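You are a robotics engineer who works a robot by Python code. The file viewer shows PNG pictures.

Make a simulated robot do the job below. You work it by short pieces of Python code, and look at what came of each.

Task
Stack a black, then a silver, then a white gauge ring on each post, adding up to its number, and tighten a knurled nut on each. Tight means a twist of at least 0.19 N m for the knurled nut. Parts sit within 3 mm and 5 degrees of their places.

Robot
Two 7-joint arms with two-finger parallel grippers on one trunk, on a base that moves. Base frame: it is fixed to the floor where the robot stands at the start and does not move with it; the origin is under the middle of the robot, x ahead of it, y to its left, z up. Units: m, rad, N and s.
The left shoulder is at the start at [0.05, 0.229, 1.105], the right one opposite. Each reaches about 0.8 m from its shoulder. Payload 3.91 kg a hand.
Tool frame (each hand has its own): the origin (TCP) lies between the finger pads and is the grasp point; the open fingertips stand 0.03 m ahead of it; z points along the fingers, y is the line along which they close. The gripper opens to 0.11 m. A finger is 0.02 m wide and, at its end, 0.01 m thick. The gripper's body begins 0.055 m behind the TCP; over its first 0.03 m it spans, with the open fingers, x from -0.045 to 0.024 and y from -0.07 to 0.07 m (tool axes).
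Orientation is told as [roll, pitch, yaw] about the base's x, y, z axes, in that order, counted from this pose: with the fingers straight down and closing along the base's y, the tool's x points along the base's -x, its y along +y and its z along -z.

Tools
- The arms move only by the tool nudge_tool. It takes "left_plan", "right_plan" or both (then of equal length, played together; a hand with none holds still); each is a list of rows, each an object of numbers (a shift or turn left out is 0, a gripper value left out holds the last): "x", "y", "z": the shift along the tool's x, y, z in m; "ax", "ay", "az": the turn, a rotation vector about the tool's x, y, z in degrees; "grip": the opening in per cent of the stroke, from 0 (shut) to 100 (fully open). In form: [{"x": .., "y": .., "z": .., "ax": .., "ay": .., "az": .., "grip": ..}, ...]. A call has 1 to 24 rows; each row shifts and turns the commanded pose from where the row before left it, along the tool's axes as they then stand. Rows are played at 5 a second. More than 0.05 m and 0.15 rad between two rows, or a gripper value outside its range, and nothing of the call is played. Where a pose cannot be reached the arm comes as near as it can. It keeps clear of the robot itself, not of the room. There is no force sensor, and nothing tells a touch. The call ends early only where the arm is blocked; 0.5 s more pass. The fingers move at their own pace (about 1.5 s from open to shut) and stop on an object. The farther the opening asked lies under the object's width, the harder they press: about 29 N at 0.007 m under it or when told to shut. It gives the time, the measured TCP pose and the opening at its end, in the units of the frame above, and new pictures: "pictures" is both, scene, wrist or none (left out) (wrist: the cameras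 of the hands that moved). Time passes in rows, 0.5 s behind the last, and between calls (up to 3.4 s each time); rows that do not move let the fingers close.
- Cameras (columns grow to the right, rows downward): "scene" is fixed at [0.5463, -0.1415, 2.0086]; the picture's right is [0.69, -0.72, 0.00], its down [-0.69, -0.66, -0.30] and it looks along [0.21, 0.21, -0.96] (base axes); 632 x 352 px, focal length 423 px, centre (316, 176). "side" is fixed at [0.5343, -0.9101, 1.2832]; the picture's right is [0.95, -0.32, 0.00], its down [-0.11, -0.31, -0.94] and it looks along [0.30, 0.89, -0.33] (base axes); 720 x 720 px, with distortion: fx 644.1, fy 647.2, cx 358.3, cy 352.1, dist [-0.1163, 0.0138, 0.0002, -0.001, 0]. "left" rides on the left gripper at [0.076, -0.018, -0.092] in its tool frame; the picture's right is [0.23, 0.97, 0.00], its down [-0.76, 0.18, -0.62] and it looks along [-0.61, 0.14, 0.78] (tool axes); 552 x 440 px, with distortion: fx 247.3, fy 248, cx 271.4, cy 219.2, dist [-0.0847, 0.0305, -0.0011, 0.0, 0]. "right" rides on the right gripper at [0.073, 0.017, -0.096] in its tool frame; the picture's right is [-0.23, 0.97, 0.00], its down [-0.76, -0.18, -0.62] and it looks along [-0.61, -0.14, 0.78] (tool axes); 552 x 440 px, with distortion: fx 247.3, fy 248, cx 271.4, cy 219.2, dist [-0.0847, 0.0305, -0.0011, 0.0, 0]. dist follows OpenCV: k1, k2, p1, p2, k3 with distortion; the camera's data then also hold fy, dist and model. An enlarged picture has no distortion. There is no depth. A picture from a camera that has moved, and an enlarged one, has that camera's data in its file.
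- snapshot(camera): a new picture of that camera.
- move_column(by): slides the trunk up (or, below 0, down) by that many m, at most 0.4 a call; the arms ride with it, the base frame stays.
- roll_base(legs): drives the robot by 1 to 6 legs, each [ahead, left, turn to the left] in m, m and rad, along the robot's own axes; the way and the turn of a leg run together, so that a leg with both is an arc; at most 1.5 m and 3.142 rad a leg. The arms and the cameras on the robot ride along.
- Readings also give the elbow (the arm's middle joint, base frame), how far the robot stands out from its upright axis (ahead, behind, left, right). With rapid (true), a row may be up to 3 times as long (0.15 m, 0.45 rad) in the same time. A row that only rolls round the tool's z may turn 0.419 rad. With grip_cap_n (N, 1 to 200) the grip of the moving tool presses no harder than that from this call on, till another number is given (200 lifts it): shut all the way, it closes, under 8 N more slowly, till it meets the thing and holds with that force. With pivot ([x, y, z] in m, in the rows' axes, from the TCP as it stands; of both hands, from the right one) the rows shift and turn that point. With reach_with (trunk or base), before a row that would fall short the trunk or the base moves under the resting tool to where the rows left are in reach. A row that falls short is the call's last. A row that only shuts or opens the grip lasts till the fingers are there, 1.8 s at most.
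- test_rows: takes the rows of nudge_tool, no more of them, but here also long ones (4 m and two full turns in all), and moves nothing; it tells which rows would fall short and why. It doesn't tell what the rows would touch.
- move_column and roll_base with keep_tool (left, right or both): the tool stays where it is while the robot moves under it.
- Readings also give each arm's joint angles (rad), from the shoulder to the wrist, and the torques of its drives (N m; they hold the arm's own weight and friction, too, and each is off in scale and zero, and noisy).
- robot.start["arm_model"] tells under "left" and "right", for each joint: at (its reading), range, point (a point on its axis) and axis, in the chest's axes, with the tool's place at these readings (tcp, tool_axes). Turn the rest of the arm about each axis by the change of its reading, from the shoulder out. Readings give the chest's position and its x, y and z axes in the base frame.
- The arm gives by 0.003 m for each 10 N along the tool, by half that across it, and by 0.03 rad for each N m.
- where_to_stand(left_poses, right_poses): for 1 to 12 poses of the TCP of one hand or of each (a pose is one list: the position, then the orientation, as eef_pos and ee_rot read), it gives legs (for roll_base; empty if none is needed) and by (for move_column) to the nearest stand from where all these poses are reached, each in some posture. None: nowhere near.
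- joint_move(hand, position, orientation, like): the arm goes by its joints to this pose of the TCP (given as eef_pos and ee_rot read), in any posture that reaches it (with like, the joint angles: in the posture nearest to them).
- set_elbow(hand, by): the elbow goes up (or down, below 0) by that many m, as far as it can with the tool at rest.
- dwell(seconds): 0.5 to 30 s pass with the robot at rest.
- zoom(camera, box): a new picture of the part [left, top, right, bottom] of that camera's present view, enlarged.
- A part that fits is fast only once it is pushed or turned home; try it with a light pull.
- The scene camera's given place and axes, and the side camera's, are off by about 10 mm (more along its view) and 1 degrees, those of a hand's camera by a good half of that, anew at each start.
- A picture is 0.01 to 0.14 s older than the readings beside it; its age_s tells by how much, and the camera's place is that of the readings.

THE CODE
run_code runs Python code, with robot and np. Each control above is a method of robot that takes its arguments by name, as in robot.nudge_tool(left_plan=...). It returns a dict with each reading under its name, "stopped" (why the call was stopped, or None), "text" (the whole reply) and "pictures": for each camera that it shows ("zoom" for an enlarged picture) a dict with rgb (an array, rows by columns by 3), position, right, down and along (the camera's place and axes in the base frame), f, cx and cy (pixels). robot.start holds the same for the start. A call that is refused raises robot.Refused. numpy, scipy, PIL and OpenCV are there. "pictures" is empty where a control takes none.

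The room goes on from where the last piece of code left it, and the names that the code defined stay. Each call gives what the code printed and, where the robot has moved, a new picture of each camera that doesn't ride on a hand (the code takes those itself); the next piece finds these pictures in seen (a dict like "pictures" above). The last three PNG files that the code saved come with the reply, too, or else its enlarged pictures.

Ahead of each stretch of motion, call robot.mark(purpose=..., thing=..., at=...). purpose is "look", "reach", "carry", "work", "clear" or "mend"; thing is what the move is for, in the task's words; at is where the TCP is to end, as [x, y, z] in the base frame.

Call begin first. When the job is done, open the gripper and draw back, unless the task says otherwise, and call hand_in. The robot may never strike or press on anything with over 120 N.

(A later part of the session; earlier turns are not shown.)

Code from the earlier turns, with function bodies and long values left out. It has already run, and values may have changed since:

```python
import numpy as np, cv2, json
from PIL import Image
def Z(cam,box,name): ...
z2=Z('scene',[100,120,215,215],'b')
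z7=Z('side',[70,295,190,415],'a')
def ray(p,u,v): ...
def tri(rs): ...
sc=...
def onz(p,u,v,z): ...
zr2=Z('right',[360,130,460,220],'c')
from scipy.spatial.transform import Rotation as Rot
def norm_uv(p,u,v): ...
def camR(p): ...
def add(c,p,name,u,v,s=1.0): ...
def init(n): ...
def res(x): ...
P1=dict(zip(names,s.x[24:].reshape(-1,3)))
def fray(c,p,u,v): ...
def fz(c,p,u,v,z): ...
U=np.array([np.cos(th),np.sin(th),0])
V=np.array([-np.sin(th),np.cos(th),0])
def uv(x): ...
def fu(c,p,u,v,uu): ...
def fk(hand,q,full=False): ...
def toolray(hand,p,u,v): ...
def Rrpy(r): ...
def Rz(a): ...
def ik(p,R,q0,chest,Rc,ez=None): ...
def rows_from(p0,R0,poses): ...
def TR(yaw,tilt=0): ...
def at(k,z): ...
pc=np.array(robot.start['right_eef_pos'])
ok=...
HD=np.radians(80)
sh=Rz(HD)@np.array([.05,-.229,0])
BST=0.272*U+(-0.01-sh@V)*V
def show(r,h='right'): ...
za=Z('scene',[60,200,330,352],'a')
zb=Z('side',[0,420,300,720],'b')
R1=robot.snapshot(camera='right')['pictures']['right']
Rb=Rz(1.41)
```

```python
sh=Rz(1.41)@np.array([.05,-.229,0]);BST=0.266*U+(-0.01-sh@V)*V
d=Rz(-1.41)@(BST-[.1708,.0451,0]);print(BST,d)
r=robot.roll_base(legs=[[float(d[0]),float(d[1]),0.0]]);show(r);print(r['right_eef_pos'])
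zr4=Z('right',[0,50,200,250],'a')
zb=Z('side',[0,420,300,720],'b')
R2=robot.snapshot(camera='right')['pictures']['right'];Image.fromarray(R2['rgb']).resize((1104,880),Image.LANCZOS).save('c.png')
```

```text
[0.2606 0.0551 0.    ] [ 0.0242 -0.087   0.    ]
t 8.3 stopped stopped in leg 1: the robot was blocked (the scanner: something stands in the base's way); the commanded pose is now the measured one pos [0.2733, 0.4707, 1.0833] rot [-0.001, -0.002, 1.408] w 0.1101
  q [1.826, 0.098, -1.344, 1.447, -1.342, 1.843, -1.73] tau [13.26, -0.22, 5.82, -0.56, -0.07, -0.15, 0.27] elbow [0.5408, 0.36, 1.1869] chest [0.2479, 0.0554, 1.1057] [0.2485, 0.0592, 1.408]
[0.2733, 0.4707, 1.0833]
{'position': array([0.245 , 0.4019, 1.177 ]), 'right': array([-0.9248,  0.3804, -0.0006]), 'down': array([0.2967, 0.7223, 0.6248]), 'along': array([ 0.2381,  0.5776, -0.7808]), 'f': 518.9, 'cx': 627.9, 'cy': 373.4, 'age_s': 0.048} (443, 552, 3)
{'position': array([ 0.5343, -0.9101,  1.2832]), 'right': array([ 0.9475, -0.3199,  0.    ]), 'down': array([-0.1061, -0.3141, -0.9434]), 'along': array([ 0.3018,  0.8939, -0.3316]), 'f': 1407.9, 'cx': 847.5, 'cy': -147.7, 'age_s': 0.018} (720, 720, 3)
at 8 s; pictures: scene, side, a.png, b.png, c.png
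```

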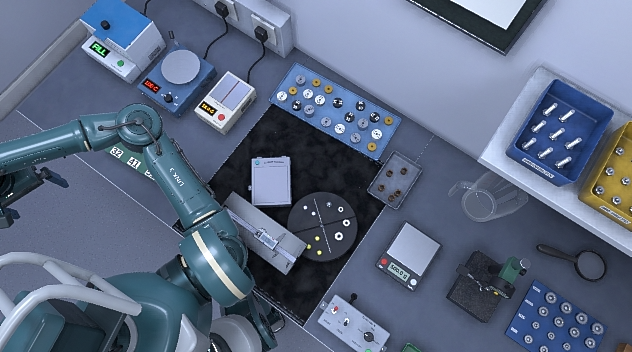

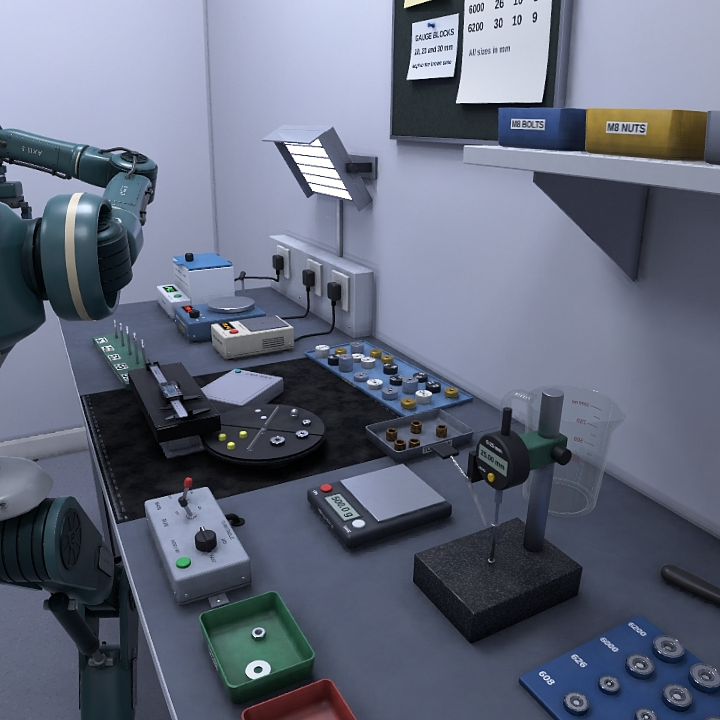

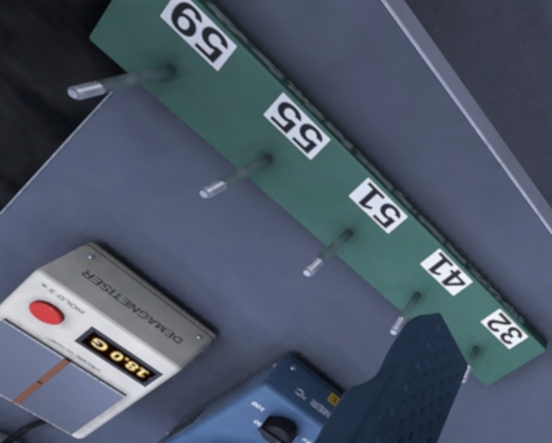

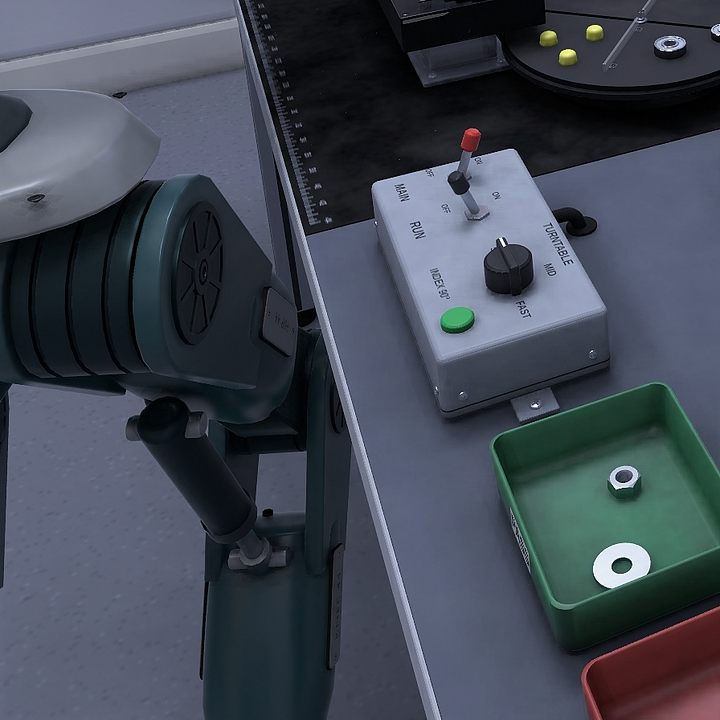

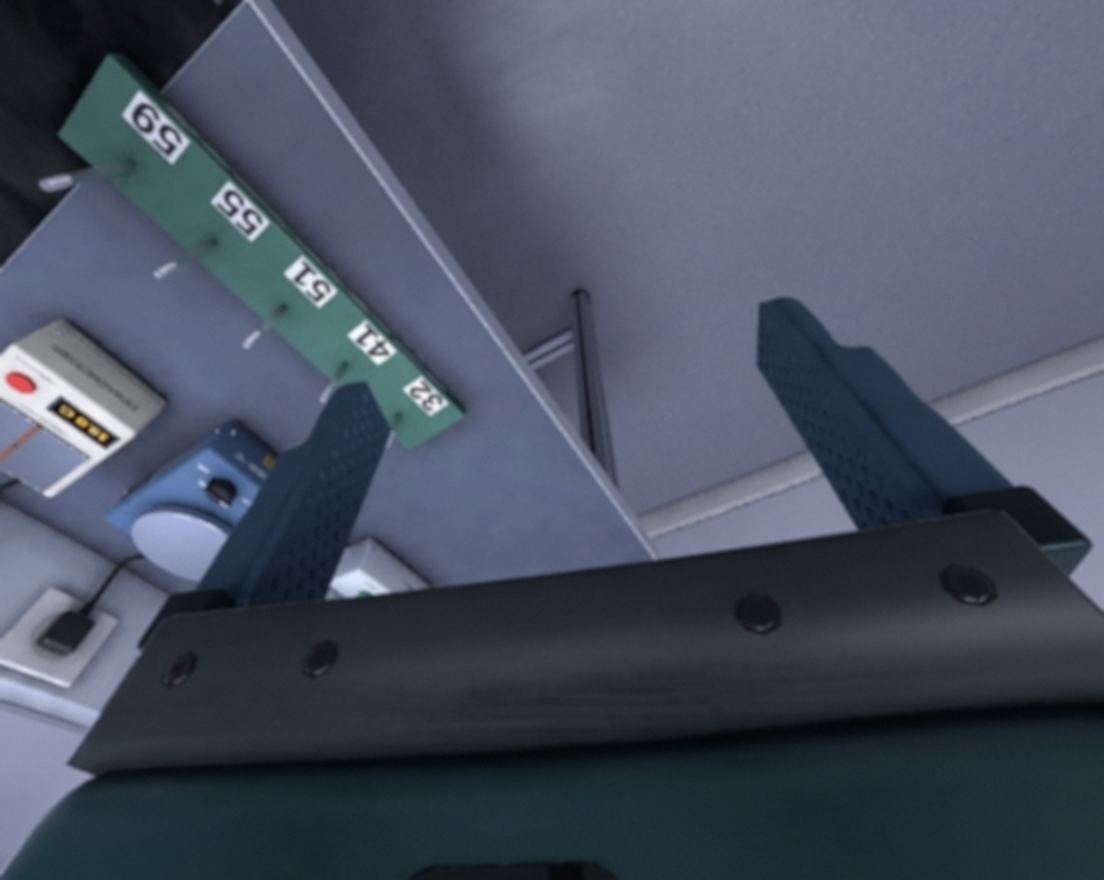

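```python
CMD=[np.array(r['right_eef_pos']),Rrpy([0,0,1.408])];LAST=r
PT={k:P1[k].copy() for k in sc}
RAD={k:(.013 if k[0]=='N' else .015) for k in sc}
TRAYC=[np.array(c) for c in [(1.0689,.2641),(1.101,-.1185),(.9456,-.134),(.9185,.2483)]]
def clearance(k,yaw,left,op):
    a=np.radians(yaw);ex=np.array([np.cos(a),np.sin(a)]);ey=np.array([-np.sin(a),np.cos(a)])
    m=1;who=''
    for j in left:
        if j==k: continue
        d=PT[j][:2]-PT[k][:2];x=abs(d@ex);y=abs(d@ey)
        c=np.hypot(max(x-.010,0),max(y-op/2-.010,op/2-y,0))-RAD[j]
        if c<m: m=c;who=j
    rim=1
    for sx in(-1,1):
        for sy in(-1,1):
            c=PT[k][:2]+sx*.01*ex+sy*(op/2+.01)*ey;c=np.array([c@U[:2],c@V[:2]])
            for i in range(4):
                A,B=TRAYC[i],TRAYC[(i+1)%4];t=(B-A)/np.linalg.norm(B-A);n=np.array([t[1],-t[0]])
                rim=min(rim,(c-A)@n-.004)
    pts=[(.045,.035),(.045,-.035),(.024,.07),(.024,-.07),(-.024,.07),(-.024,-.07)]
    wall=1.12-max((PT[k][:2]+x*ex+y*ey)@U[:2] for x,y in pts)
    return m,who,rim,wall
order=['B11','B16','B14','B10','B13','S10','S15','S20','S25','S30','W11','W10','W17','W20','W16','N3','N1','N2','N5','N4']
left=list(order)
for k in order:
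    print(k,' | '.join('%d: %.0f%s r%.0f w%.0f'%((y,)+tuple(v*1000 if not isinstance(v,str) else v for v in clearance(k,y,left,2*RAD[k]+.007))) for y in (-6,9,24,39,54,69,84,99)))
    left.remove(k)
for k in ['N1','N2','N4','B10','B13','S20']:
    print(k,robot.test_rows(right_plan=rows_from(*CMD,[(at('T4',1.0),TR(70)),(at(k,.92),TR(12)),(at(k,.833),TR(12))]))['text'])
```

```text
B11 -6: 0S25 r54 w55 | 9: 2S25 r61 w62 | 24: 1S25 r58 w55 | 39: 1S25 r52 w51 | 54: 6S25 r47 w41 | 69: 4W11 r44 w35 | 84: 4W11 r43 w33 | 99: 5W11 r44 w37
B16 -6: -0S30 r4 w117 | 9: 1S30 r10 w124 | 24: 1S30 r7 w117 | 39: 0S30 r1 w113 | 54: 4S30 r-4 w103 | 69: 8W10 r-7 w97 | 84: 9W10 r-8 w96 | 99: 9W10 r-7 w99
B14 -6: 12N2 r31 w36 | 9: 11W16 r37 w44 | 24: 11W16 r35 w36 | 39: 12W16 r29 w32 | 54: 10W16 r24 w22 | 69: 12W16 r21 w16 | 84: 17W16 r20 w15 | 99: 24W16 r21 w19
B10 -6: 14B13 r3 w3 | 9: 13B13 r9 w10 | 24: 12B13 r7 w3 | 39: 16B13 r0 w-1 | 54: 22B13 r-4 w-11 | 69: 28B13 r-8 w-17 | 84: 28S25 r-9 w-18 | 99: 22S25 r-8 w-15
B13 -6: 3N4 r15 w11 | 9: 1N4 r22 w18 | 24: 2N4 r20 w11 | 39: 1N4 r13 w7 | 54: 0S25 r8 w-3 | 69: 1S25 r5 w-9 | 84: 1S25 r4 w-10 | 99: 0S25 r5 w-7
S10 -6: 2W11 r5 w108 | 9: 3W11 r12 w116 | 24: 3W11 r8 w108 | 39: 2W11 r2 w104 | 54: 6W11 r-3 w94 | 69: 13W11 r-5 w88 | 84: 19W11 r-6 w87 | 99: 24W11 r-5 w91
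S15 -6: 10W11 r4 w102 | 9: 11W11 r11 w109 | 24: 10W11 r7 w102 | 39: 10W11 r1 w98 | 54: 15S25 r-4 w88 | 69: 8S25 r-6 w82 | 84: 4S25 r-7 w81 | 99: 5S25 r-6 w84
S20 -6: 6W10 r18 w40 | 9: 6W10 r19 w48 | 24: 6N1 r18 w40 | 39: 7N1 r18 w36 | 54: 6N1 r16 w26 | 69: 2N3 r13 w20 | 84: -0N3 r12 w19 | 99: 1N3 r13 w23
S25 -6: 9W17 r53 w53 | 9: 10W17 r60 w60 | 24: 9W17 r57 w53 | 39: 11W17 r51 w49 | 54: 17W17 r46 w39 | 69: 23W17 r43 w33 | 84: 25W11 r42 w32 | 99: 29W11 r43 w35
S30 -6: 19W10 r6 w112 | 9: 24W10 r13 w119 | 24: 22W16 r9 w112 | 39: 16W16 r3 w108 | 54: 9W16 r-2 w98 | 69: 5W16 r-5 w91 | 84: 5W16 r-6 w90 | 99: 6W16 r-5 w94
W11 -6: 67W16 r6 w103 | 9: 66W16 r13 w111 | 24: 67W17 r10 w103 | 39: 67W17 r4 w99 | 54: 66W17 r-1 w89 | 69: 68W17 r-4 w83 | 84: 72W17 r-5 w82 | 99: 78W17 r-4 w86
W10 -6: -2W16 r51 w64 | 9: -0W16 r58 w72 | 24: -1W16 r55 w64 | 39: -1W16 r49 w60 | 54: 4N3 r44 w50 | 69: 5N1 r41 w44 | 84: 4N1 r40 w43 | 99: 5N1 r41 w47
W17 -6: 13N5 r8 w57 | 9: 18N5 r9 w65 | 24: 22N5 r9 w57 | 39: 17N5 r8 w53 | 54: 12N5 r10 w43 | 69: 5N5 r14 w37 | 84: -1N5 r19 w36 | 99: -2N5 r26 w40
W20 -6: 19N3 r-3 w120 | 9: 14N3 r-2 w127 | 24: 9N3 r-3 w120 | 39: 2N3 r-3 w116 | 54: -4N3 r-3 w106 | 69: -3N3 r-6 w100 | 84: -3N3 r-7 w98 | 99: -4N3 r-6 w102
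W16 -6: 21N1 r52 w62 | 9: 25N1 r59 w69 | 24: 24N2 r56 w62 | 39: 18N2 r50 w58 | 54: 11N2 r45 w48 | 69: 6N2 r42 w42 | 84: 4N2 r41 w41 | 99: 6N2 r42 w44
N3 -6: 51N1 r17 w83 | 9: 45N1 r18 w91 | 24: 40N1 r17 w83 | 39: 37N1 r17 w79 | 54: 37N1 r18 w69 | 69: 38N1 r21 w63 | 84: 37N1 r26 w62 | 99: 38N1 r31 w66
N1 -6: 3N2 r5 w18 | 9: 4N2 r11 w25 | 24: 4N2 r9 w17 | 39: 3N2 r3 w14 | 54: 7N2 r-2 w4 | 69: 14N2 r-4 w-3 | 84: 19N2 r-5 w-4 | 99: 24N2 r-4 w0
N2 -6: 170N4 r6 w15 | 9: 171N4 r12 w22 | 24: 170N4 r9 w14 | 39: 170N4 r4 w11 | 54: 172N4 r-1 w1 | 69: 176N4 r-4 w-6 | 84: 181N4 r-4 w-7 | 99: 187N4 r-3 w-3
N5 -6: 71N4 r5 w97 | 9: 77N4 r6 w104 | 24: 73N4 r5 w97 | 39: 67N4 r3 w93 | 54: 62N4 r-1 w83 | 69: 58N4 r-4 w77 | 84: 58N4 r-5 w76 | 99: 59N4 r-4 w79
N4 -6: 1000 r-1 w-2 | 9: 1000 r-0 w6 | 24: 1000 r-1 w-2 | 39: 1000 r-1 w-6 | 54: 1000 r0 w-16 | 69: 1000 r-2 w-22 | 84: 1000 r-3 w-23 | 99: 1000 r-2 w-19
N1 every row is in reach
N2 every row is in reach
N4 every row is in reach
B10 every row is in reach
B13 every row is in reach
S20 every row is in reach
at 8 s; pictures: scene, side
```

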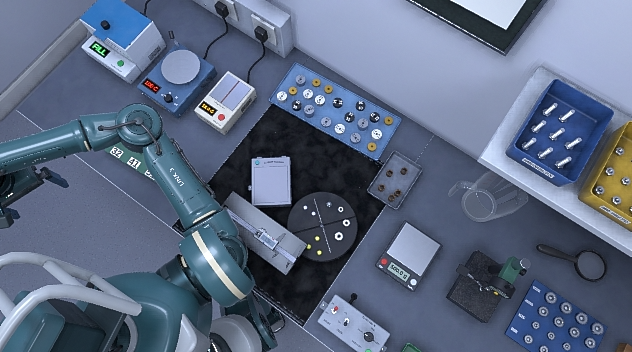

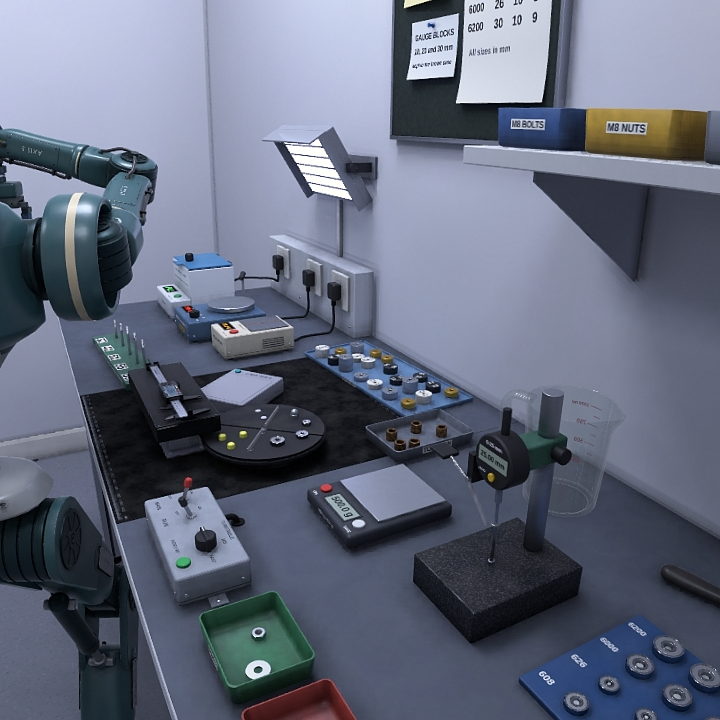

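```python
print('rod',[(uv(x),e) for x,e in [tri([fray('scene',z2,513,295),fray('right',zr2,491,177)])]])
print('rod',[(uv(x),e) for x,e in [tri([fray('scene',z2,513,295),fray('side',z7,473,384)])]])
print('corner far',[(uv(x),e) for x,e in [tri([fray('scene',z2,597,270),fray('side',z7,656,405)])]])
print('corner near',[(uv(x),e) for x,e in [tri([fray('right',zr2,337,94),fray('side',z7,366,451)])]])
print('jaw top',[(uv(x),e) for x,e in [tri([fray('scene',z2,568,317),fray('side',z7,522,402)])]])
def blend(pts,rads):
    pts=[np.array(p,float) for p in pts];out=[pts[0]]
    for i in range(1,len(pts)-1):
        a,b,c=pts[i-1],pts[i],pts[i+1];ra,rb=rads[i-1]
        la=np.linalg.norm(b-a);lb=np.linalg.norm(c-b)
        s=b+(a-b)/la*min(ra,la);e=b+(c-b)/lb*min(rb,lb*(.5 if i<len(pts)-2 else 1))
        for t in np.linspace(0,1,25): out.append((1-t)**2*s+2*t*(1-t)*b+t*t*e)
    out.append(pts[-1]);return np.array(out)
def sample(curve,vmax=.047,acc=.016,nmin=1):
    s=np.r_[0,np.cumsum(np.linalg.norm(np.diff(curve,axis=0),axis=1))];L=s[-1]
    n=nmin
    while True:
        i=np.arange(n);v=np.minimum(vmax,acc*np.minimum(i+.7,n-i-.4))
        if v.sum()>=L: break
        n+=1
    ss=np.cumsum(v)/v.sum()*L
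    return np.array([np.interp(ss,s,curve[:,j]) for j in range(3)]).T
def plan(pts,rads,R1,grip=None,grip_at=.3,vmax=.047,acc=.016,nmin=1):
    p0,R0=CMD;w=Rot.from_matrix(R0.T@R1).as_rotvec()
    while True:
        P=sample(blend([p0]+list(pts),rads),vmax,acc,nmin)
        h=np.cumsum(np.linalg.norm(np.diff(np.vstack([p0,P])[:,:2],axis=0),axis=1))
        f=h/h[-1] if h[-1]>.02 else np.arange(1,len(P)+1)/len(P)
        if np.max(np.diff(np.r_[0,f]))*np.linalg.norm(w)<.145: break
        nmin=len(P)+1
    return [(P[i],R0@Rot.from_rotvec(w*f[i]).as_matrix(),grip if (grip is not None and f[i]>=grip_at) else None) for i in range(len(P))]
LOG=[]
def play(poses,test=True,**kw):
    global LAST
    for j in range(0,len(poses),24):
        ch=poses[j:j+24];rows=rows_from(*CMD,ch)
        if test:
            t=robot.test_rows(right_plan=rows)['text']
            if t!='every row is in reach': raise RuntimeError(t)
        r=robot.nudge_tool(right_plan=rows,**kw);LAST=r
        CMD[0],CMD[1]=ch[-1][0].copy(),ch[-1][1].copy()
        pm=np.array(r['right_eef_pos']);Rm=Rrpy(r['right_ee_rot'])
        LOG.append((CMD[0].copy(),CMD[1].copy(),r))
        if r['stopped'] or 'short' in r['text']:
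            print(r['text']);raise RuntimeError('stopped')
    print('t',r['time_s'],'n',len(poses),'pos',pm,'err mm',np.round((pm-CMD[0])*1000,1),'rot err',np.round(Rot.from_matrix(Rm@CMD[1].T).as_rotvec()*1000,1),'w',r['right_gripper_width'])
    print('   q',r['right_joint angles'],'tau',r['right_joint torques'],'elb',r['right_elbow'],'chest z',r['chest position'][2])
    return r
def mark(purpose,thing,p): robot.mark(purpose=purpose,thing=thing,at=[round(float(x),4) for x in p])
tgt=at('B11',.90)
ps=plan([np.r_[(0.93*U+0.07*V)[:2],.96],tgt],[(.1,.05)],TR(54),grip=37/1.1,grip_at=.1)
print(len(ps));print(np.array([uv(p[0]) for p in ps]))
print(robot.test_rows(right_plan=rows_from(*CMD,ps))['text'])
```

```text
rod [(array([0.5671, 0.1725, 0.8745]), [np.float64(0.000526064779721814), np.float64(0.0005260647797219113)])]
rod [(array([0.5679, 0.1738, 0.8721]), [np.float64(0.0007992127681477655), np.float64(0.0007992127681476447)])]
corner far [(array([0.6178, 0.1362, 0.8691]), [np.float64(4.785304423766154e-05), np.float64(4.785304423751445e-05)])]
corner near [(array([0.5288, 0.1346, 0.8697]), [np.float64(0.00023838936113043308), np.float64(0.00023838936113020377)])]
jaw top [(array([0.5763, 0.1282, 0.8801]), [np.float64(0.0007534239374771273), np.float64(0.0007534239374769138)])]
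20
[[0.3526 0.4168 1.0813]
 [0.3754 0.4031 1.0765]
 [0.4116 0.3814 1.0689]
 [0.4509 0.3577 1.0607]
 [0.4903 0.3341 1.0524]
 [0.5297 0.3104 1.0441]
 [0.5691 0.2868 1.0358]
 [0.6084 0.2631 1.0276]
 [0.6478 0.2395 1.0193]
 [0.6872 0.2158 1.011 ]
 [0.7266 0.1922 1.0027]
 [0.7659 0.1685 0.9945]
 [0.8053 0.1449 0.9862]
 [0.8447 0.1212 0.9779]
 [0.8838 0.0976 0.9686]
 [0.9221 0.0739 0.9564]
 [0.9585 0.0505 0.939 ]
 [0.9879 0.0305 0.918 ]
 [1.0059 0.0183 0.9049]
 [1.0127 0.0137 0.9   ]]
right hand would fall short: row 17, 18, 19, 20 (row 17: joint 7 at its end (1 is at the shoulder); short by 0.028 m and 0.017 rad; another posture of the arm reaches the last pose; with reach_with the robot looks for a place from which the rows are in reach)
at 8 s; pictures: scene, side
```

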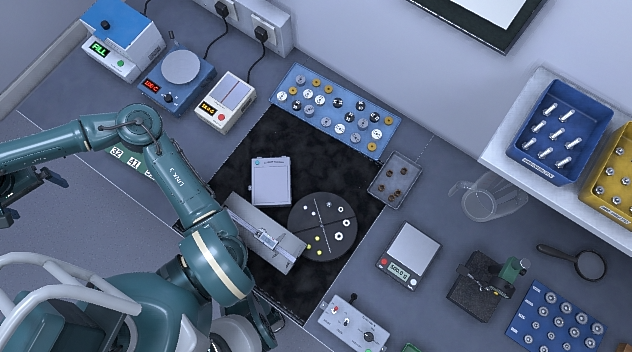

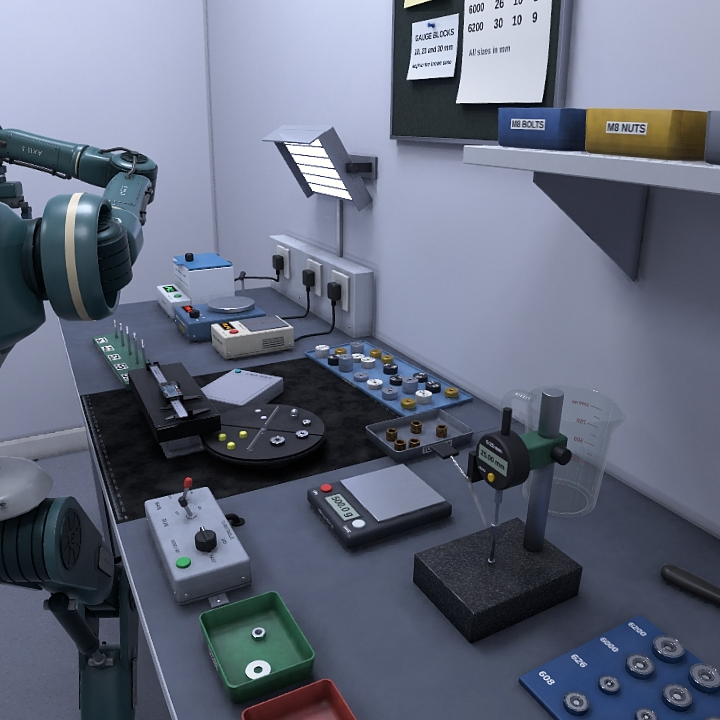

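```python
def clearance(k,yaw,left,op):
    a=np.radians(yaw);ex=np.array([np.cos(a),np.sin(a)]);ey=np.array([-np.sin(a),np.cos(a)])
    m=1;who=''
    for j in left:
        if j==k: continue
        d=PT[j][:2]-PT[k][:2];x=abs(d@ex);y=abs(d@ey)
        c=np.hypot(max(x-.010,0),max(y-op/2-.010,op/2-y,0))-RAD[j]
        if c<m: m=c;who=j
    rim=1
    for sx in(-1,1):
        for sy in(-1,1):
            c=PT[k][:2]+sx*.01*ex+sy*(op/2+.01)*ey;c=np.array([c@U[:2],c@V[:2]])
            for i in range(4):
                A,B=TRAYC[i],TRAYC[(i+1)%4];t=(B-A)/np.linalg.norm(B-A);n=np.array([t[1],-t[0]])
                rim=min(rim,(c-A)@n-.004)
    pts=[(.045,.035),(.045,-.035),(.024,.065),(.024,-.065),(-.024,.065),(-.024,-.065),(-.095,.04),(-.095,-.01)]
    wall=1.12-max((PT[k][:2]+x*ex+y*ey)@U[:2] for x,y in pts)
    return m,who,rim,wall
left=list(order)
for k in order:
    print(k,' | '.join('%d: %.0f%s r%.0f w%.0f'%((y,)+tuple(v*1000 if not isinstance(v,str) else v for v in clearance(k,y,left,2*RAD[k]+.007))) for y in (-81,-66,-51,-36,-28,-21,-6,9,24)))
    left.remove(k)
```

```text
B11 -81: 5W11 r44 w42 | -66: 3W11 r43 w38 | -51: 5W11 r43 w39 | -36: 8S25 r45 w44 | -28: 5S25 r47 w49 | -21: 2S25 r49 w51 | -6: 0S25 r54 w55 | 9: 2S25 r61 w62 | 24: 1S25 r58 w55
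B16 -81: 9W10 r-7 w104 | -66: 8W10 r-8 w100 | -51: 8N3 r-8 w101 | -36: 9N3 r-6 w106 | -28: 7S30 r-4 w111 | -21: 4S30 r-2 w113 | -6: -0S30 r4 w117 | 9: 1S30 r10 w124 | 24: 1S30 r7 w117
B14 -81: 24W16 r21 w24 | -66: 20N2 r20 w20 | -51: 14N2 r20 w21 | -36: 11N2 r22 w26 | -28: 12N2 r23 w31 | -21: 13N2 r25 w32 | -6: 12N2 r31 w36 | 9: 11W16 r37 w44 | 24: 11W16 r35 w36
B10 -81: 22S25 r-8 w-10 | -66: 19S25 r-8 w-14 | -51: 20S25 r-8 w-13 | -36: 15B13 r-7 w-8 | -28: 13B13 r-5 w-3 | -21: 12B13 r-3 w-1 | -6: 14B13 r3 w3 | 9: 13B13 r9 w10 | 24: 12B13 r7 w3
B13 -81: 0S25 r5 w-2 | -66: 4S25 r5 w-6 | -51: 11S25 r4 w-5 | -36: 15W17 r6 w1 | -28: 12N4 r8 w5 | -21: 9N4 r10 w7 | -6: 3N4 r15 w11 | 9: 1N4 r22 w18 | 24: 2N4 r20 w11
S10 -81: 24W11 r-5 w96 | -66: 23W11 r-6 w92 | -51: 18W11 r-6 w92 | -36: 12W11 r-4 w98 | -28: 8W11 r-3 w102 | -21: 5W11 r-0 w104 | -6: 2W11 r5 w108 | 9: 3W11 r12 w116 | 24: 3W11 r8 w108
S15 -81: 5S25 r-6 w89 | -66: 6S25 r-7 w85 | -51: 4S25 r-7 w86 | -36: 7S25 r-5 w91 | -28: 11S25 r-4 w96 | -21: 11W11 r-1 w98 | -6: 10W11 r4 w102 | 9: 11W11 r11 w109 | 24: 10W11 r7 w102
S20 -81: 1N3 r13 w28 | -66: 0N3 r13 w24 | -51: 1N3 r12 w25 | -36: 6W10 r14 w30 | -28: 7W10 r16 w35 | -21: 7W10 r18 w36 | -6: 6W10 r18 w40 | 9: 6W10 r19 w48 | 24: 6N1 r18 w40
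S25 -81: 29W11 r43 w40 | -66: 26W17 r42 w36 | -51: 19W17 r42 w37 | -36: 13W17 r44 w43 | -28: 10W17 r46 w47 | -21: 9W17 r48 w49 | -6: 9W17 r53 w53 | 9: 10W17 r60 w60 | 24: 9W17 r57 w53
S30 -81: 6W16 r-5 w99 | -66: 5W16 r-5 w95 | -51: 7W16 r-6 w96 | -36: 13W16 r-4 w101 | -28: 17W10 r-2 w106 | -21: 16W10 r0 w108 | -6: 19W10 r6 w112 | 9: 24W10 r13 w119 | 24: 22W16 r9 w112
W11 -81: 78W17 r-4 w91 | -66: 73W16 r-5 w87 | -51: 68W16 r-5 w88 | -36: 66W16 r-3 w93 | -28: 66W16 r-1 w98 | -21: 67W16 r1 w99 | -6: 67W16 r6 w103 | 9: 66W16 r13 w111 | 24: 67W17 r10 w103
W10 -81: 5N1 r41 w52 | -66: 4N1 r40 w48 | -51: 5N1 r40 w49 | -36: 7W16 r42 w54 | -28: 4W16 r44 w59 | -21: 1W16 r46 w60 | -6: -2W16 r51 w64 | 9: -0W16 r58 w72 | 24: -1W16 r55 w64
W17 -81: -2N5 r26 w45 | -66: -1N5 r24 w41 | -51: -2N5 r17 w41 | -36: 0N5 r12 w47 | -28: 4N5 r11 w51 | -21: 7N5 r9 w53 | -6: 13N5 r8 w57 | 9: 18N5 r9 w65 | 24: 22N5 r9 w57
W20 -81: -4N3 r-6 w107 | -66: 1N3 r-7 w103 | -51: 8N3 r-7 w104 | -36: 13N3 r-5 w109 | -28: 16N3 r-3 w114 | -21: 18N3 r-2 w116 | -6: 19N3 r-3 w120 | 9: 14N3 r-2 w127 | 24: 9N3 r-3 w120
W16 -81: 6N2 r42 w49 | -66: 5N2 r41 w45 | -51: 5N2 r41 w46 | -36: 11N2 r43 w52 | -28: 14N2 r45 w56 | -21: 18N2 r47 w58 | -6: 21N1 r52 w62 | 9: 25N1 r59 w69 | 24: 24N2 r56 w62
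N3 -81: 38N1 r31 w71 | -66: 41N1 r31 w67 | -51: 47N1 r25 w68 | -36: 53N1 r20 w73 | -28: 56N1 r19 w78 | -21: 56N1 r18 w79 | -6: 51N1 r17 w83 | 9: 45N1 r18 w91 | 24: 40N1 r17 w83
N1 -81: 24N2 r-4 w5 | -66: 21N2 r-5 w1 | -51: 17N2 r-5 w2 | -36: 10N2 r-3 w7 | -28: 7N2 r-2 w12 | -21: 5N2 r-0 w14 | -6: 3N2 r5 w18 | 9: 4N2 r11 w25 | 24: 4N2 r9 w17
N2 -81: 187N4 r-3 w2 | -66: 185N4 r-4 w-2 | -51: 179N4 r-4 w-1 | -36: 174N4 r-3 w4 | -28: 172N4 r-1 w9 | -21: 171N4 r1 w11 | -6: 170N4 r6 w15 | 9: 171N4 r12 w22 | 24: 170N4 r9 w14
N5 -81: 59N4 r-4 w84 | -66: 58N4 r-4 w81 | -51: 58N4 r-5 w81 | -36: 60N4 r-3 w87 | -28: 63N4 r-1 w91 | -21: 65N4 r1 w93 | -6: 71N4 r5 w97 | 9: 77N4 r6 w104 | 24: 73N4 r5 w97
N4 -81: 1000 r-2 w-14 | -66: 1000 r-3 w-18 | -51: 1000 r-3 w-17 | -36: 1000 r-1 w-12 | -28: 1000 r0 w-7 | -21: 1000 r-0 w-6 | -6: 1000 r-1 w-2 | 9: 1000 r-0 w6 | 24: 1000 r-1 w-2
at 8 s; pictures: none, as the robot has not moved
```

```python
tgt=at('B11',.90)
ps=plan([np.r_[(0.93*U+0.07*V)[:2],.96],tgt],[(.1,.05)],TR(-38),grip=37/1.1,grip_at=.1)
mark('reach','black gauge ring 11',at('B11',.833))
r=play(ps)
def snap(name=None):
    p=robot.snapshot(camera='right')['pictures']['right']
    if name: Image.fromarray(p['rgb']).resize((1104,880),Image.LANCZOS).save(name+'.png')
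    return p
H1=snap('a')
```

```text
t 12.7 n 20 pos [1.0003 0.1716 0.8989] err mm [ 2.1  0.6 -1.1] rot err [ 1.2  1.6 -0.8] w 0.0367
   q [1.763, 1.798, -1.752, 1.187, -1.611, 1.562, -1.676] tau [2.08, -3.66, 5.81, 0.75, -0.19, -0.21, 0.31] elb [0.7794, -0.0275, 1.0922] chest z 1.1061
at 13 s; pictures: scene, side, a.png
```

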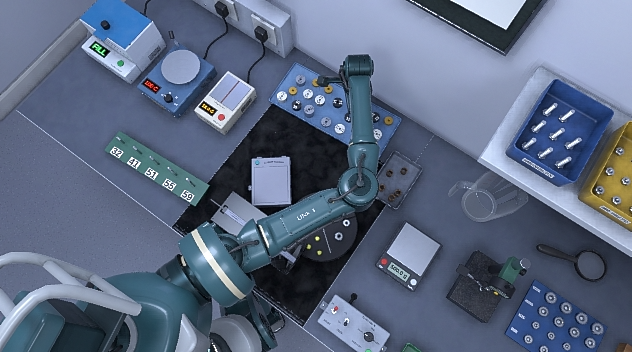

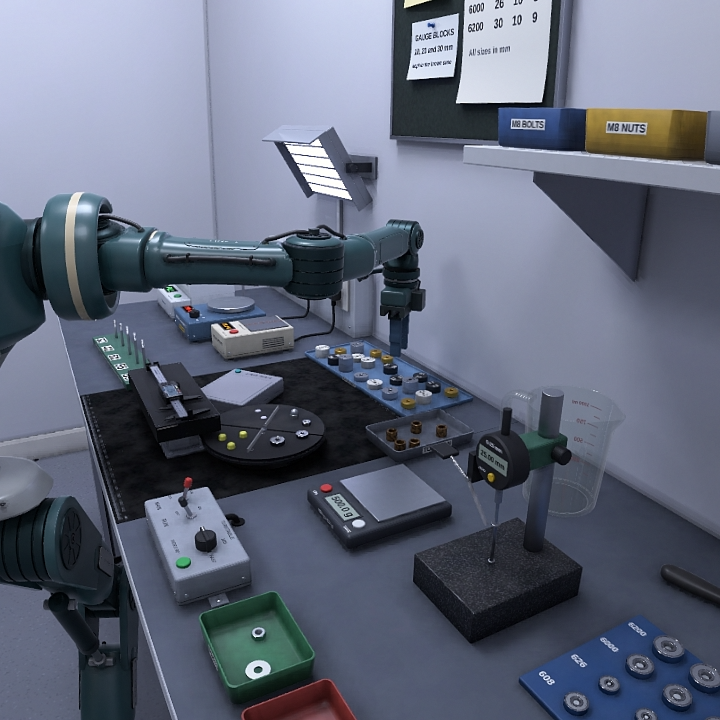

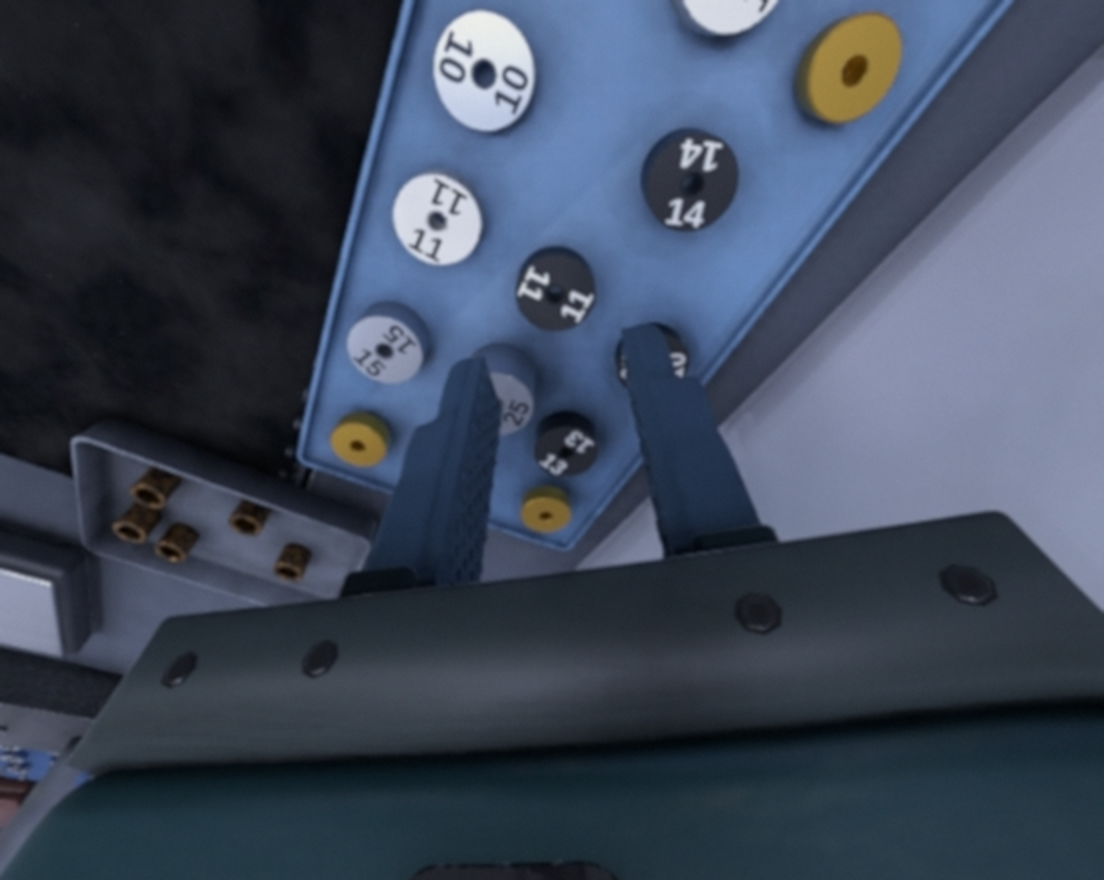

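```python
def zoom(box,name=None,cam='right'):
    p=robot.zoom(camera=cam,box=[float(b) for b in box])['pictures']['zoom']
    if name: Image.fromarray(p['rgb']).save(name+'.png')
    return p
def big(p,name,s=2,gamma=.6):
    im=(255*(p['rgb']/255.)**gamma).astype(np.uint8)
    Image.fromarray(im).resize((int(im.shape[1]*s),int(im.shape[0]*s)),Image.BICUBIC).save(name+'.png')
f1=zoom([195,115,365,250]);big(f1,'a')
f2=zoom([200,160,292,234]);big(f2,'b')
f3=zoom([285,150,377,224]);big(f3,'c')
for p in (f1,f2,f3): print(p['f'],p['cx'],p['cy'],p['position'])
Rm=Rrpy(LAST['right_ee_rot']);print(Rm.T@(f1['position']-LAST['right_eef_pos']),Rm.T@camR(f1))
```

```text
785.2 247.4 340.7 [0.9533 0.2288 0.9942]
1469.0 428.9 354.2 [0.9533 0.2288 0.9942]
1450.0 -79.7 413.2 [0.9533 0.2288 0.9942]
[ 0.0725  0.0161 -0.0952] [[-0.2273 -0.7621 -0.6062]
 [ 0.9738 -0.1781 -0.1412]
 [-0.0004 -0.6224  0.7827]]
at 13 s; pictures: a.png, b.png, c.png
```

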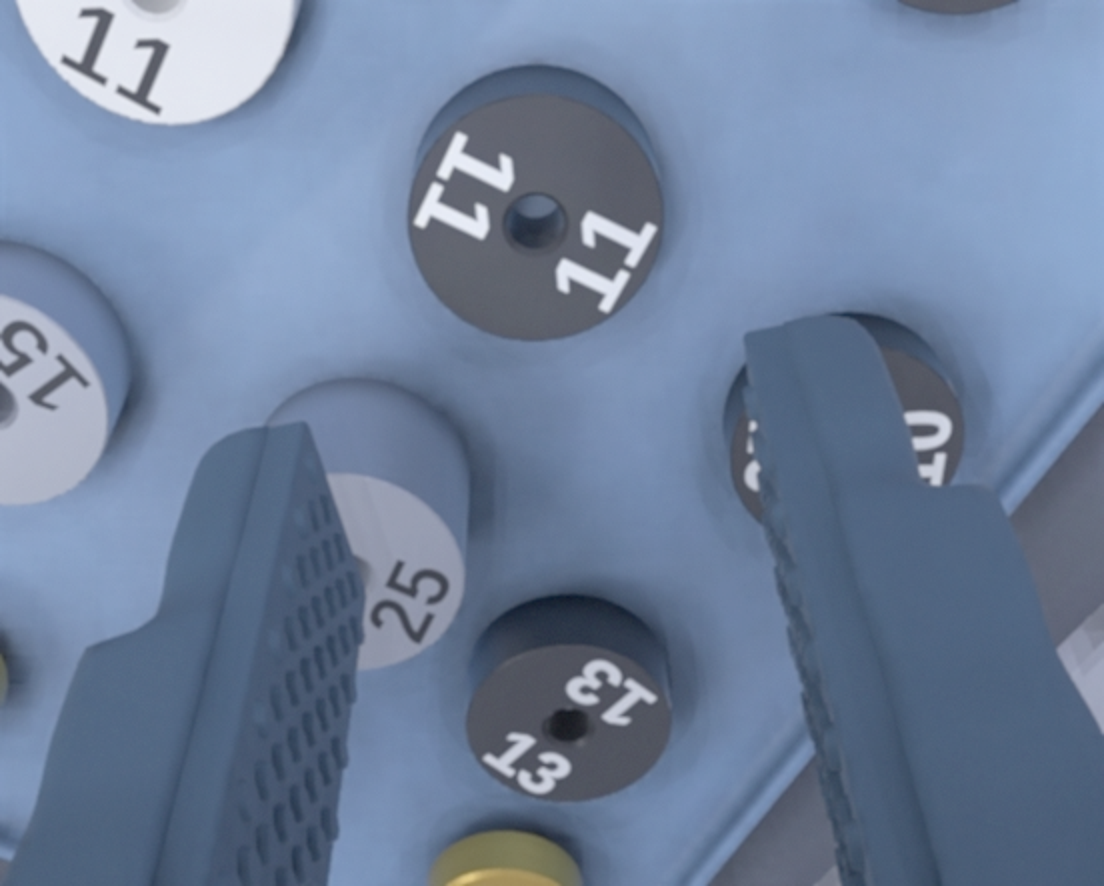

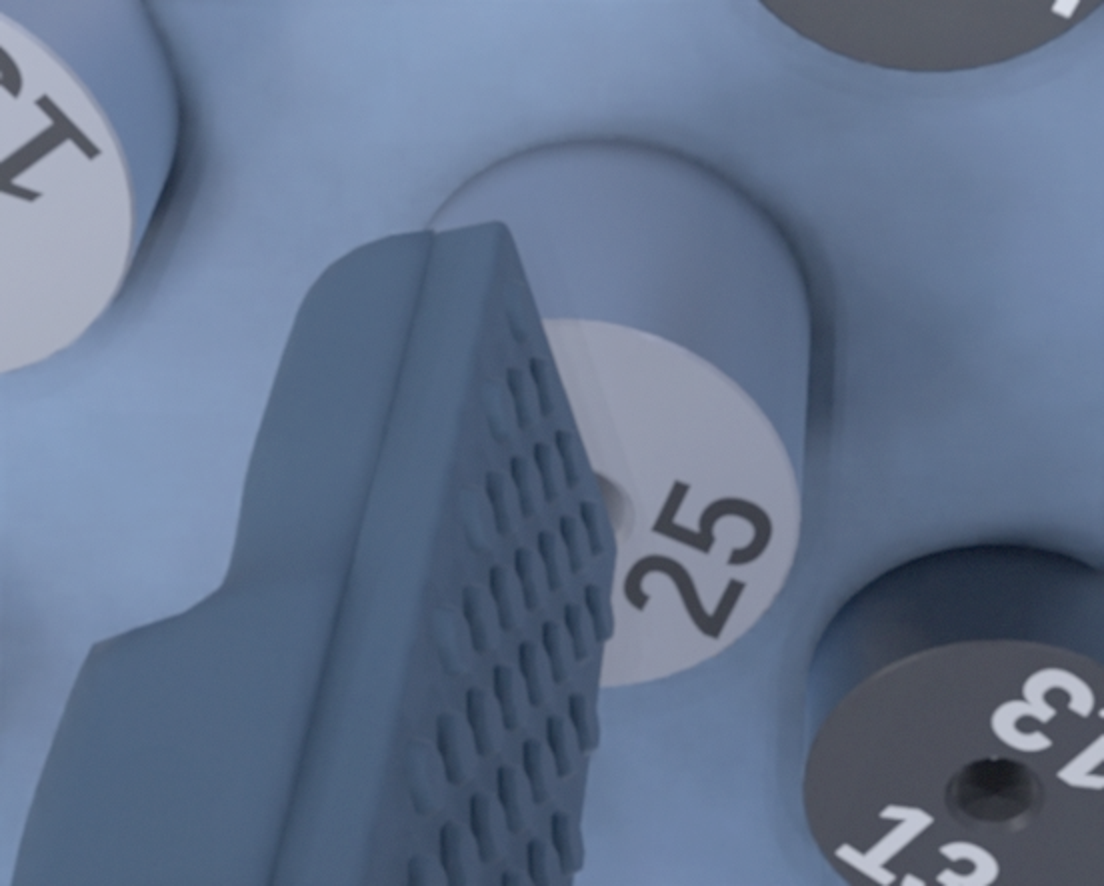

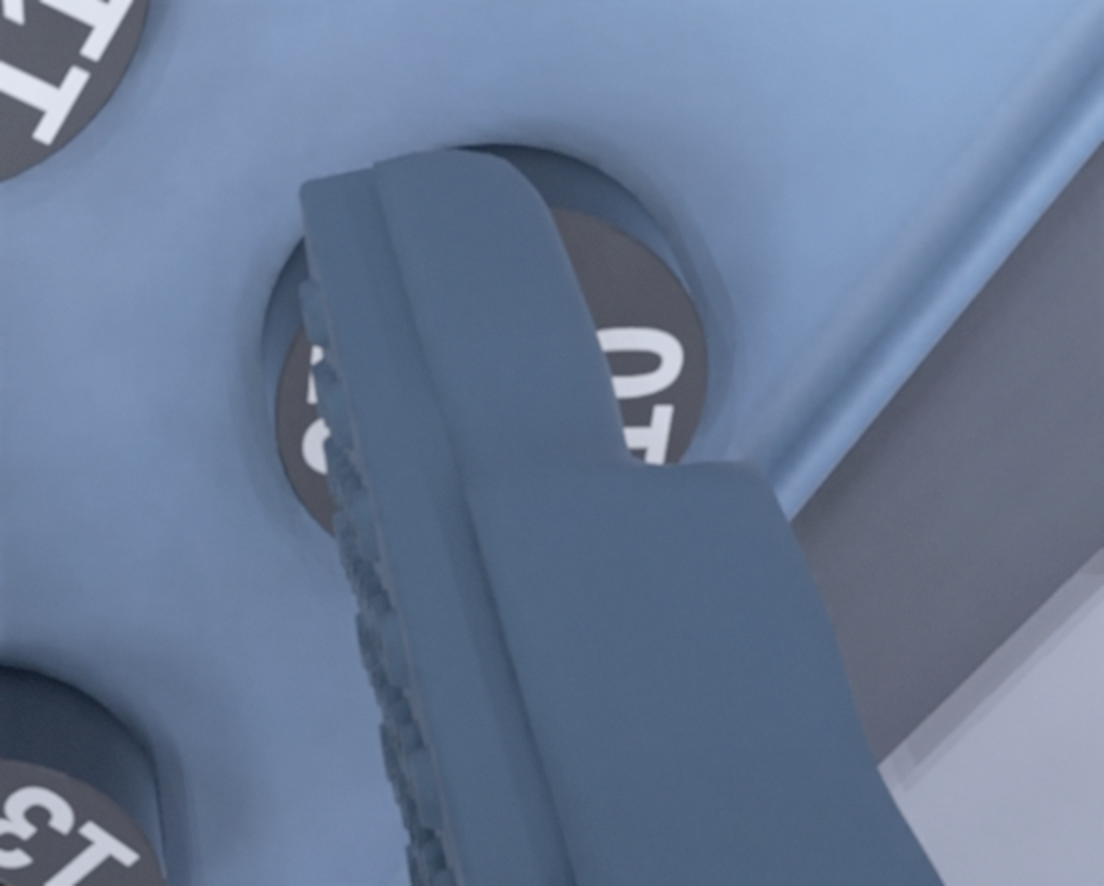

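```python
from scipy.signal import fftconvolve
from scipy.ndimage import map_coordinates,gaussian_filter
HE0=(np.array([.073,.017,-.0945]),camR(dict(right=[-.2282,.9736,0],down=[-.7605,-.1783,-.6243],along=[-.6078,-.1424,.7812])))
HE=[HE0[0].copy(),HE0[1].copy()]
def tcp_meas(r=None):
    r=r or LAST;return np.array(r['right_eef_pos']),Rrpy(r['right_ee_rot'])
def campose(T): return T[0]+T[1]@HE[0],T[1]@HE[1]
def proj(p,C,X):
    v=(np.atleast_2d(X)-C[0])@C[1];q=v[:,:2]/v[:,2:]
    if 'dist' in p:
        k1,k2,p1,p2,k3=p['dist'];r2=(q**2).sum(1,keepdims=True);x,y=q[:,:1],q[:,1:]
        q=q*(1+k1*r2+k2*r2*r2)+np.c_[2*p1*x*y+p2*(r2+2*x*x),p1*(r2+2*y*y)+2*p2*x*y]
        return q*[p['f'],p['fy']]+[p['cx'],p['cy']]
    return q*p['f']+[p['cx'],p['cy']]
PIXOFF=0.5
def rectify(p,C,X0,half,res=1e-4,ex=(1,0,0),ey=(0,1,0)):
    g=np.arange(-round(half/res),round(half/res)+1)*res;gx,gy=np.meshgrid(g,g)
    X=X0+gx.reshape(-1,1)*np.array(ex)+gy.reshape(-1,1)*np.array(ey)
    q=(proj(p,C,X)-PIXOFF).reshape(len(g),len(g),2).astype(np.float32)
    return cv2.remap(p['rgb'],q[...,0],q[...,1],cv2.INTER_CUBIC,borderMode=cv2.BORDER_REPLICATE),g
def fitcircle(p,C,X0,rad,search=.004,dr=.06,res=1e-4,tau=.012,hole=None,sig=1.5):
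    im,g=rectify(p,C,X0,rad*(1+dr)+search+.001,res)
    I=np.log(gaussian_filter(im.astype(float),(sig,sig,0))+8)
    gy,gx=np.gradient(I,axis=(0,1))
    a=(gx*gx-gy*gy).sum(2);b=(2*gx*gy).sum(2);m=np.sqrt(np.hypot(a,b))+1e-9
    w=m/(m+tau)/m**2;E=(a+1j*b)*w
    n=len(g)//2;ns=int(search/res);best=None;S=[]
    rs=np.arange(rad*(1-dr),rad*(1+dr),res)
    def ker(r):
        k=int(r/res)+4;yy,xx=np.mgrid[-k:k+1,-k:k+1];K=np.exp(-(np.hypot(xx,yy)-r/res)**2/(2*.8**2));return K/K.sum()*np.exp(-2j*np.arctan2(yy,xx))
    for r in rs:
        s=fftconvolve(E,ker(r),'same').real
        if hole: s=s+.3*fftconvolve(E,ker(hole*r/rad),'same').real
        S.append(s[n-ns:n+ns+1,n-ns:n+ns+1])
    S=np.array(S);i=np.array(np.unravel_index(S.argmax(),S.shape));f=i.astype(float)
    for ax in range(3):
        if 0<i[ax]<S.shape[ax]-1:
            e=np.eye(3,dtype=int)[ax];A,B,D=S[tuple(i-e)],S[tuple(i)],S[tuple(i+e)];f[ax]+=.5*(A-D)/(A-2*B+D)
    r=rs[0]+f[0]*res;c=np.array([(f[2]-ns)*res,(f[1]-ns)*res,0])
    vis=(255*(im/255.)**.6).astype(np.uint8).copy()
    for t in np.linspace(0,2*np.pi,36,endpoint=False):
        cv2.circle(vis,(int(round(n+(c[0]+r*np.cos(t))/res)),int(round(n+(c[1]+r*np.sin(t))/res))),1,(255,0,0),-1)
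    cv2.drawMarker(vis,(int(round(n+c[0]/res)),int(round(n+c[1]/res))),(255,0,0),cv2.MARKER_CROSS,14,1)
    return X0+c,r,S.max(),vis
def zoom_at(C,X,size):
    q=proj(H1,C,X)[0];d=(np.asarray(X)-C[0])@C[1][:,2];h=max(46,247*size/d)
    cx=np.clip(q[0],h,552-h);cy=np.clip(q[1],h*.8,440-h*.8)
    return zoom([cx-h,cy-h*.8,cx+h,cy+h*.8])
def sheet(ims,name,n=4,s=300):
    ims=[cv2.resize(i,(s,s),interpolation=cv2.INTER_AREA) for i in ims]
    while len(ims)%n: ims.append(np.zeros_like(ims[0]))
    Image.fromarray(np.vstack([np.hstack(ims[i:i+n]) for i in range(0,len(ims),n)])).save(name+'.png')
STOPS=[];HOBS=[]
def newstop(pic,r=None):
    STOPS.append(dict(T=tcp_meas(r),pic=(np.array(pic['position']),camR(pic)),cmd=(CMD[0].copy(),CMD[1].copy())));return len(STOPS)-1
def addobs(si,name,C,X,sig,dist=None):
    v=C[1].T@(X-C[0]);HOBS.append((si,name,v[:2]/v[2],sig,dist))
si=newstop(f1);C=campose(tcp_meas());ims=[]
for k,q in dict(B11=(554,295),S10=(484,73),W11=(437,220),S15=(385,351),B14=(692,183),B13=(565,452),N2=(854,70),N5=(358,445),N4=(545,516)).items():
    d=C[1]@np.r_[norm_uv(H1,q[0]/2,q[1]/2),1];X=C[0]+d*(PT[k][2]-C[0][2])/d[2]
    p=zoom_at(C,X,.027);X2,rr,s_,vis=fitcircle(p,C,X,RAD[k],search=.002,dr=.08);ims.append(vis)
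    print(k,np.round((X2-PT[k])*1000,1),round(rr*1000,2),round(s_,2));addobs(si,k,C,X2,.001)
sheet(ims,'a',3,380)
```

```text
B11 [5.7 3.6 0. ] 15.45 0.88
S10 [3.8 4.  0. ] 15.29 0.96
W11 [3.8 3.4 0. ] 15.45 0.94
S15 [3.7 1.8 0. ] 15.22 0.9
B14 [6.3 4.8 0. ] 15.56 0.92
B13 [6.1 1.3 0. ] 15.44 0.87
N2 [7.  5.5 0. ] 13.66 0.92
N5 [3.9 1.9 0. ] 13.23 0.9
N4 [6.4 1.6 0. ] 13.36 0.89
at 13 s; pictures: a.png
```

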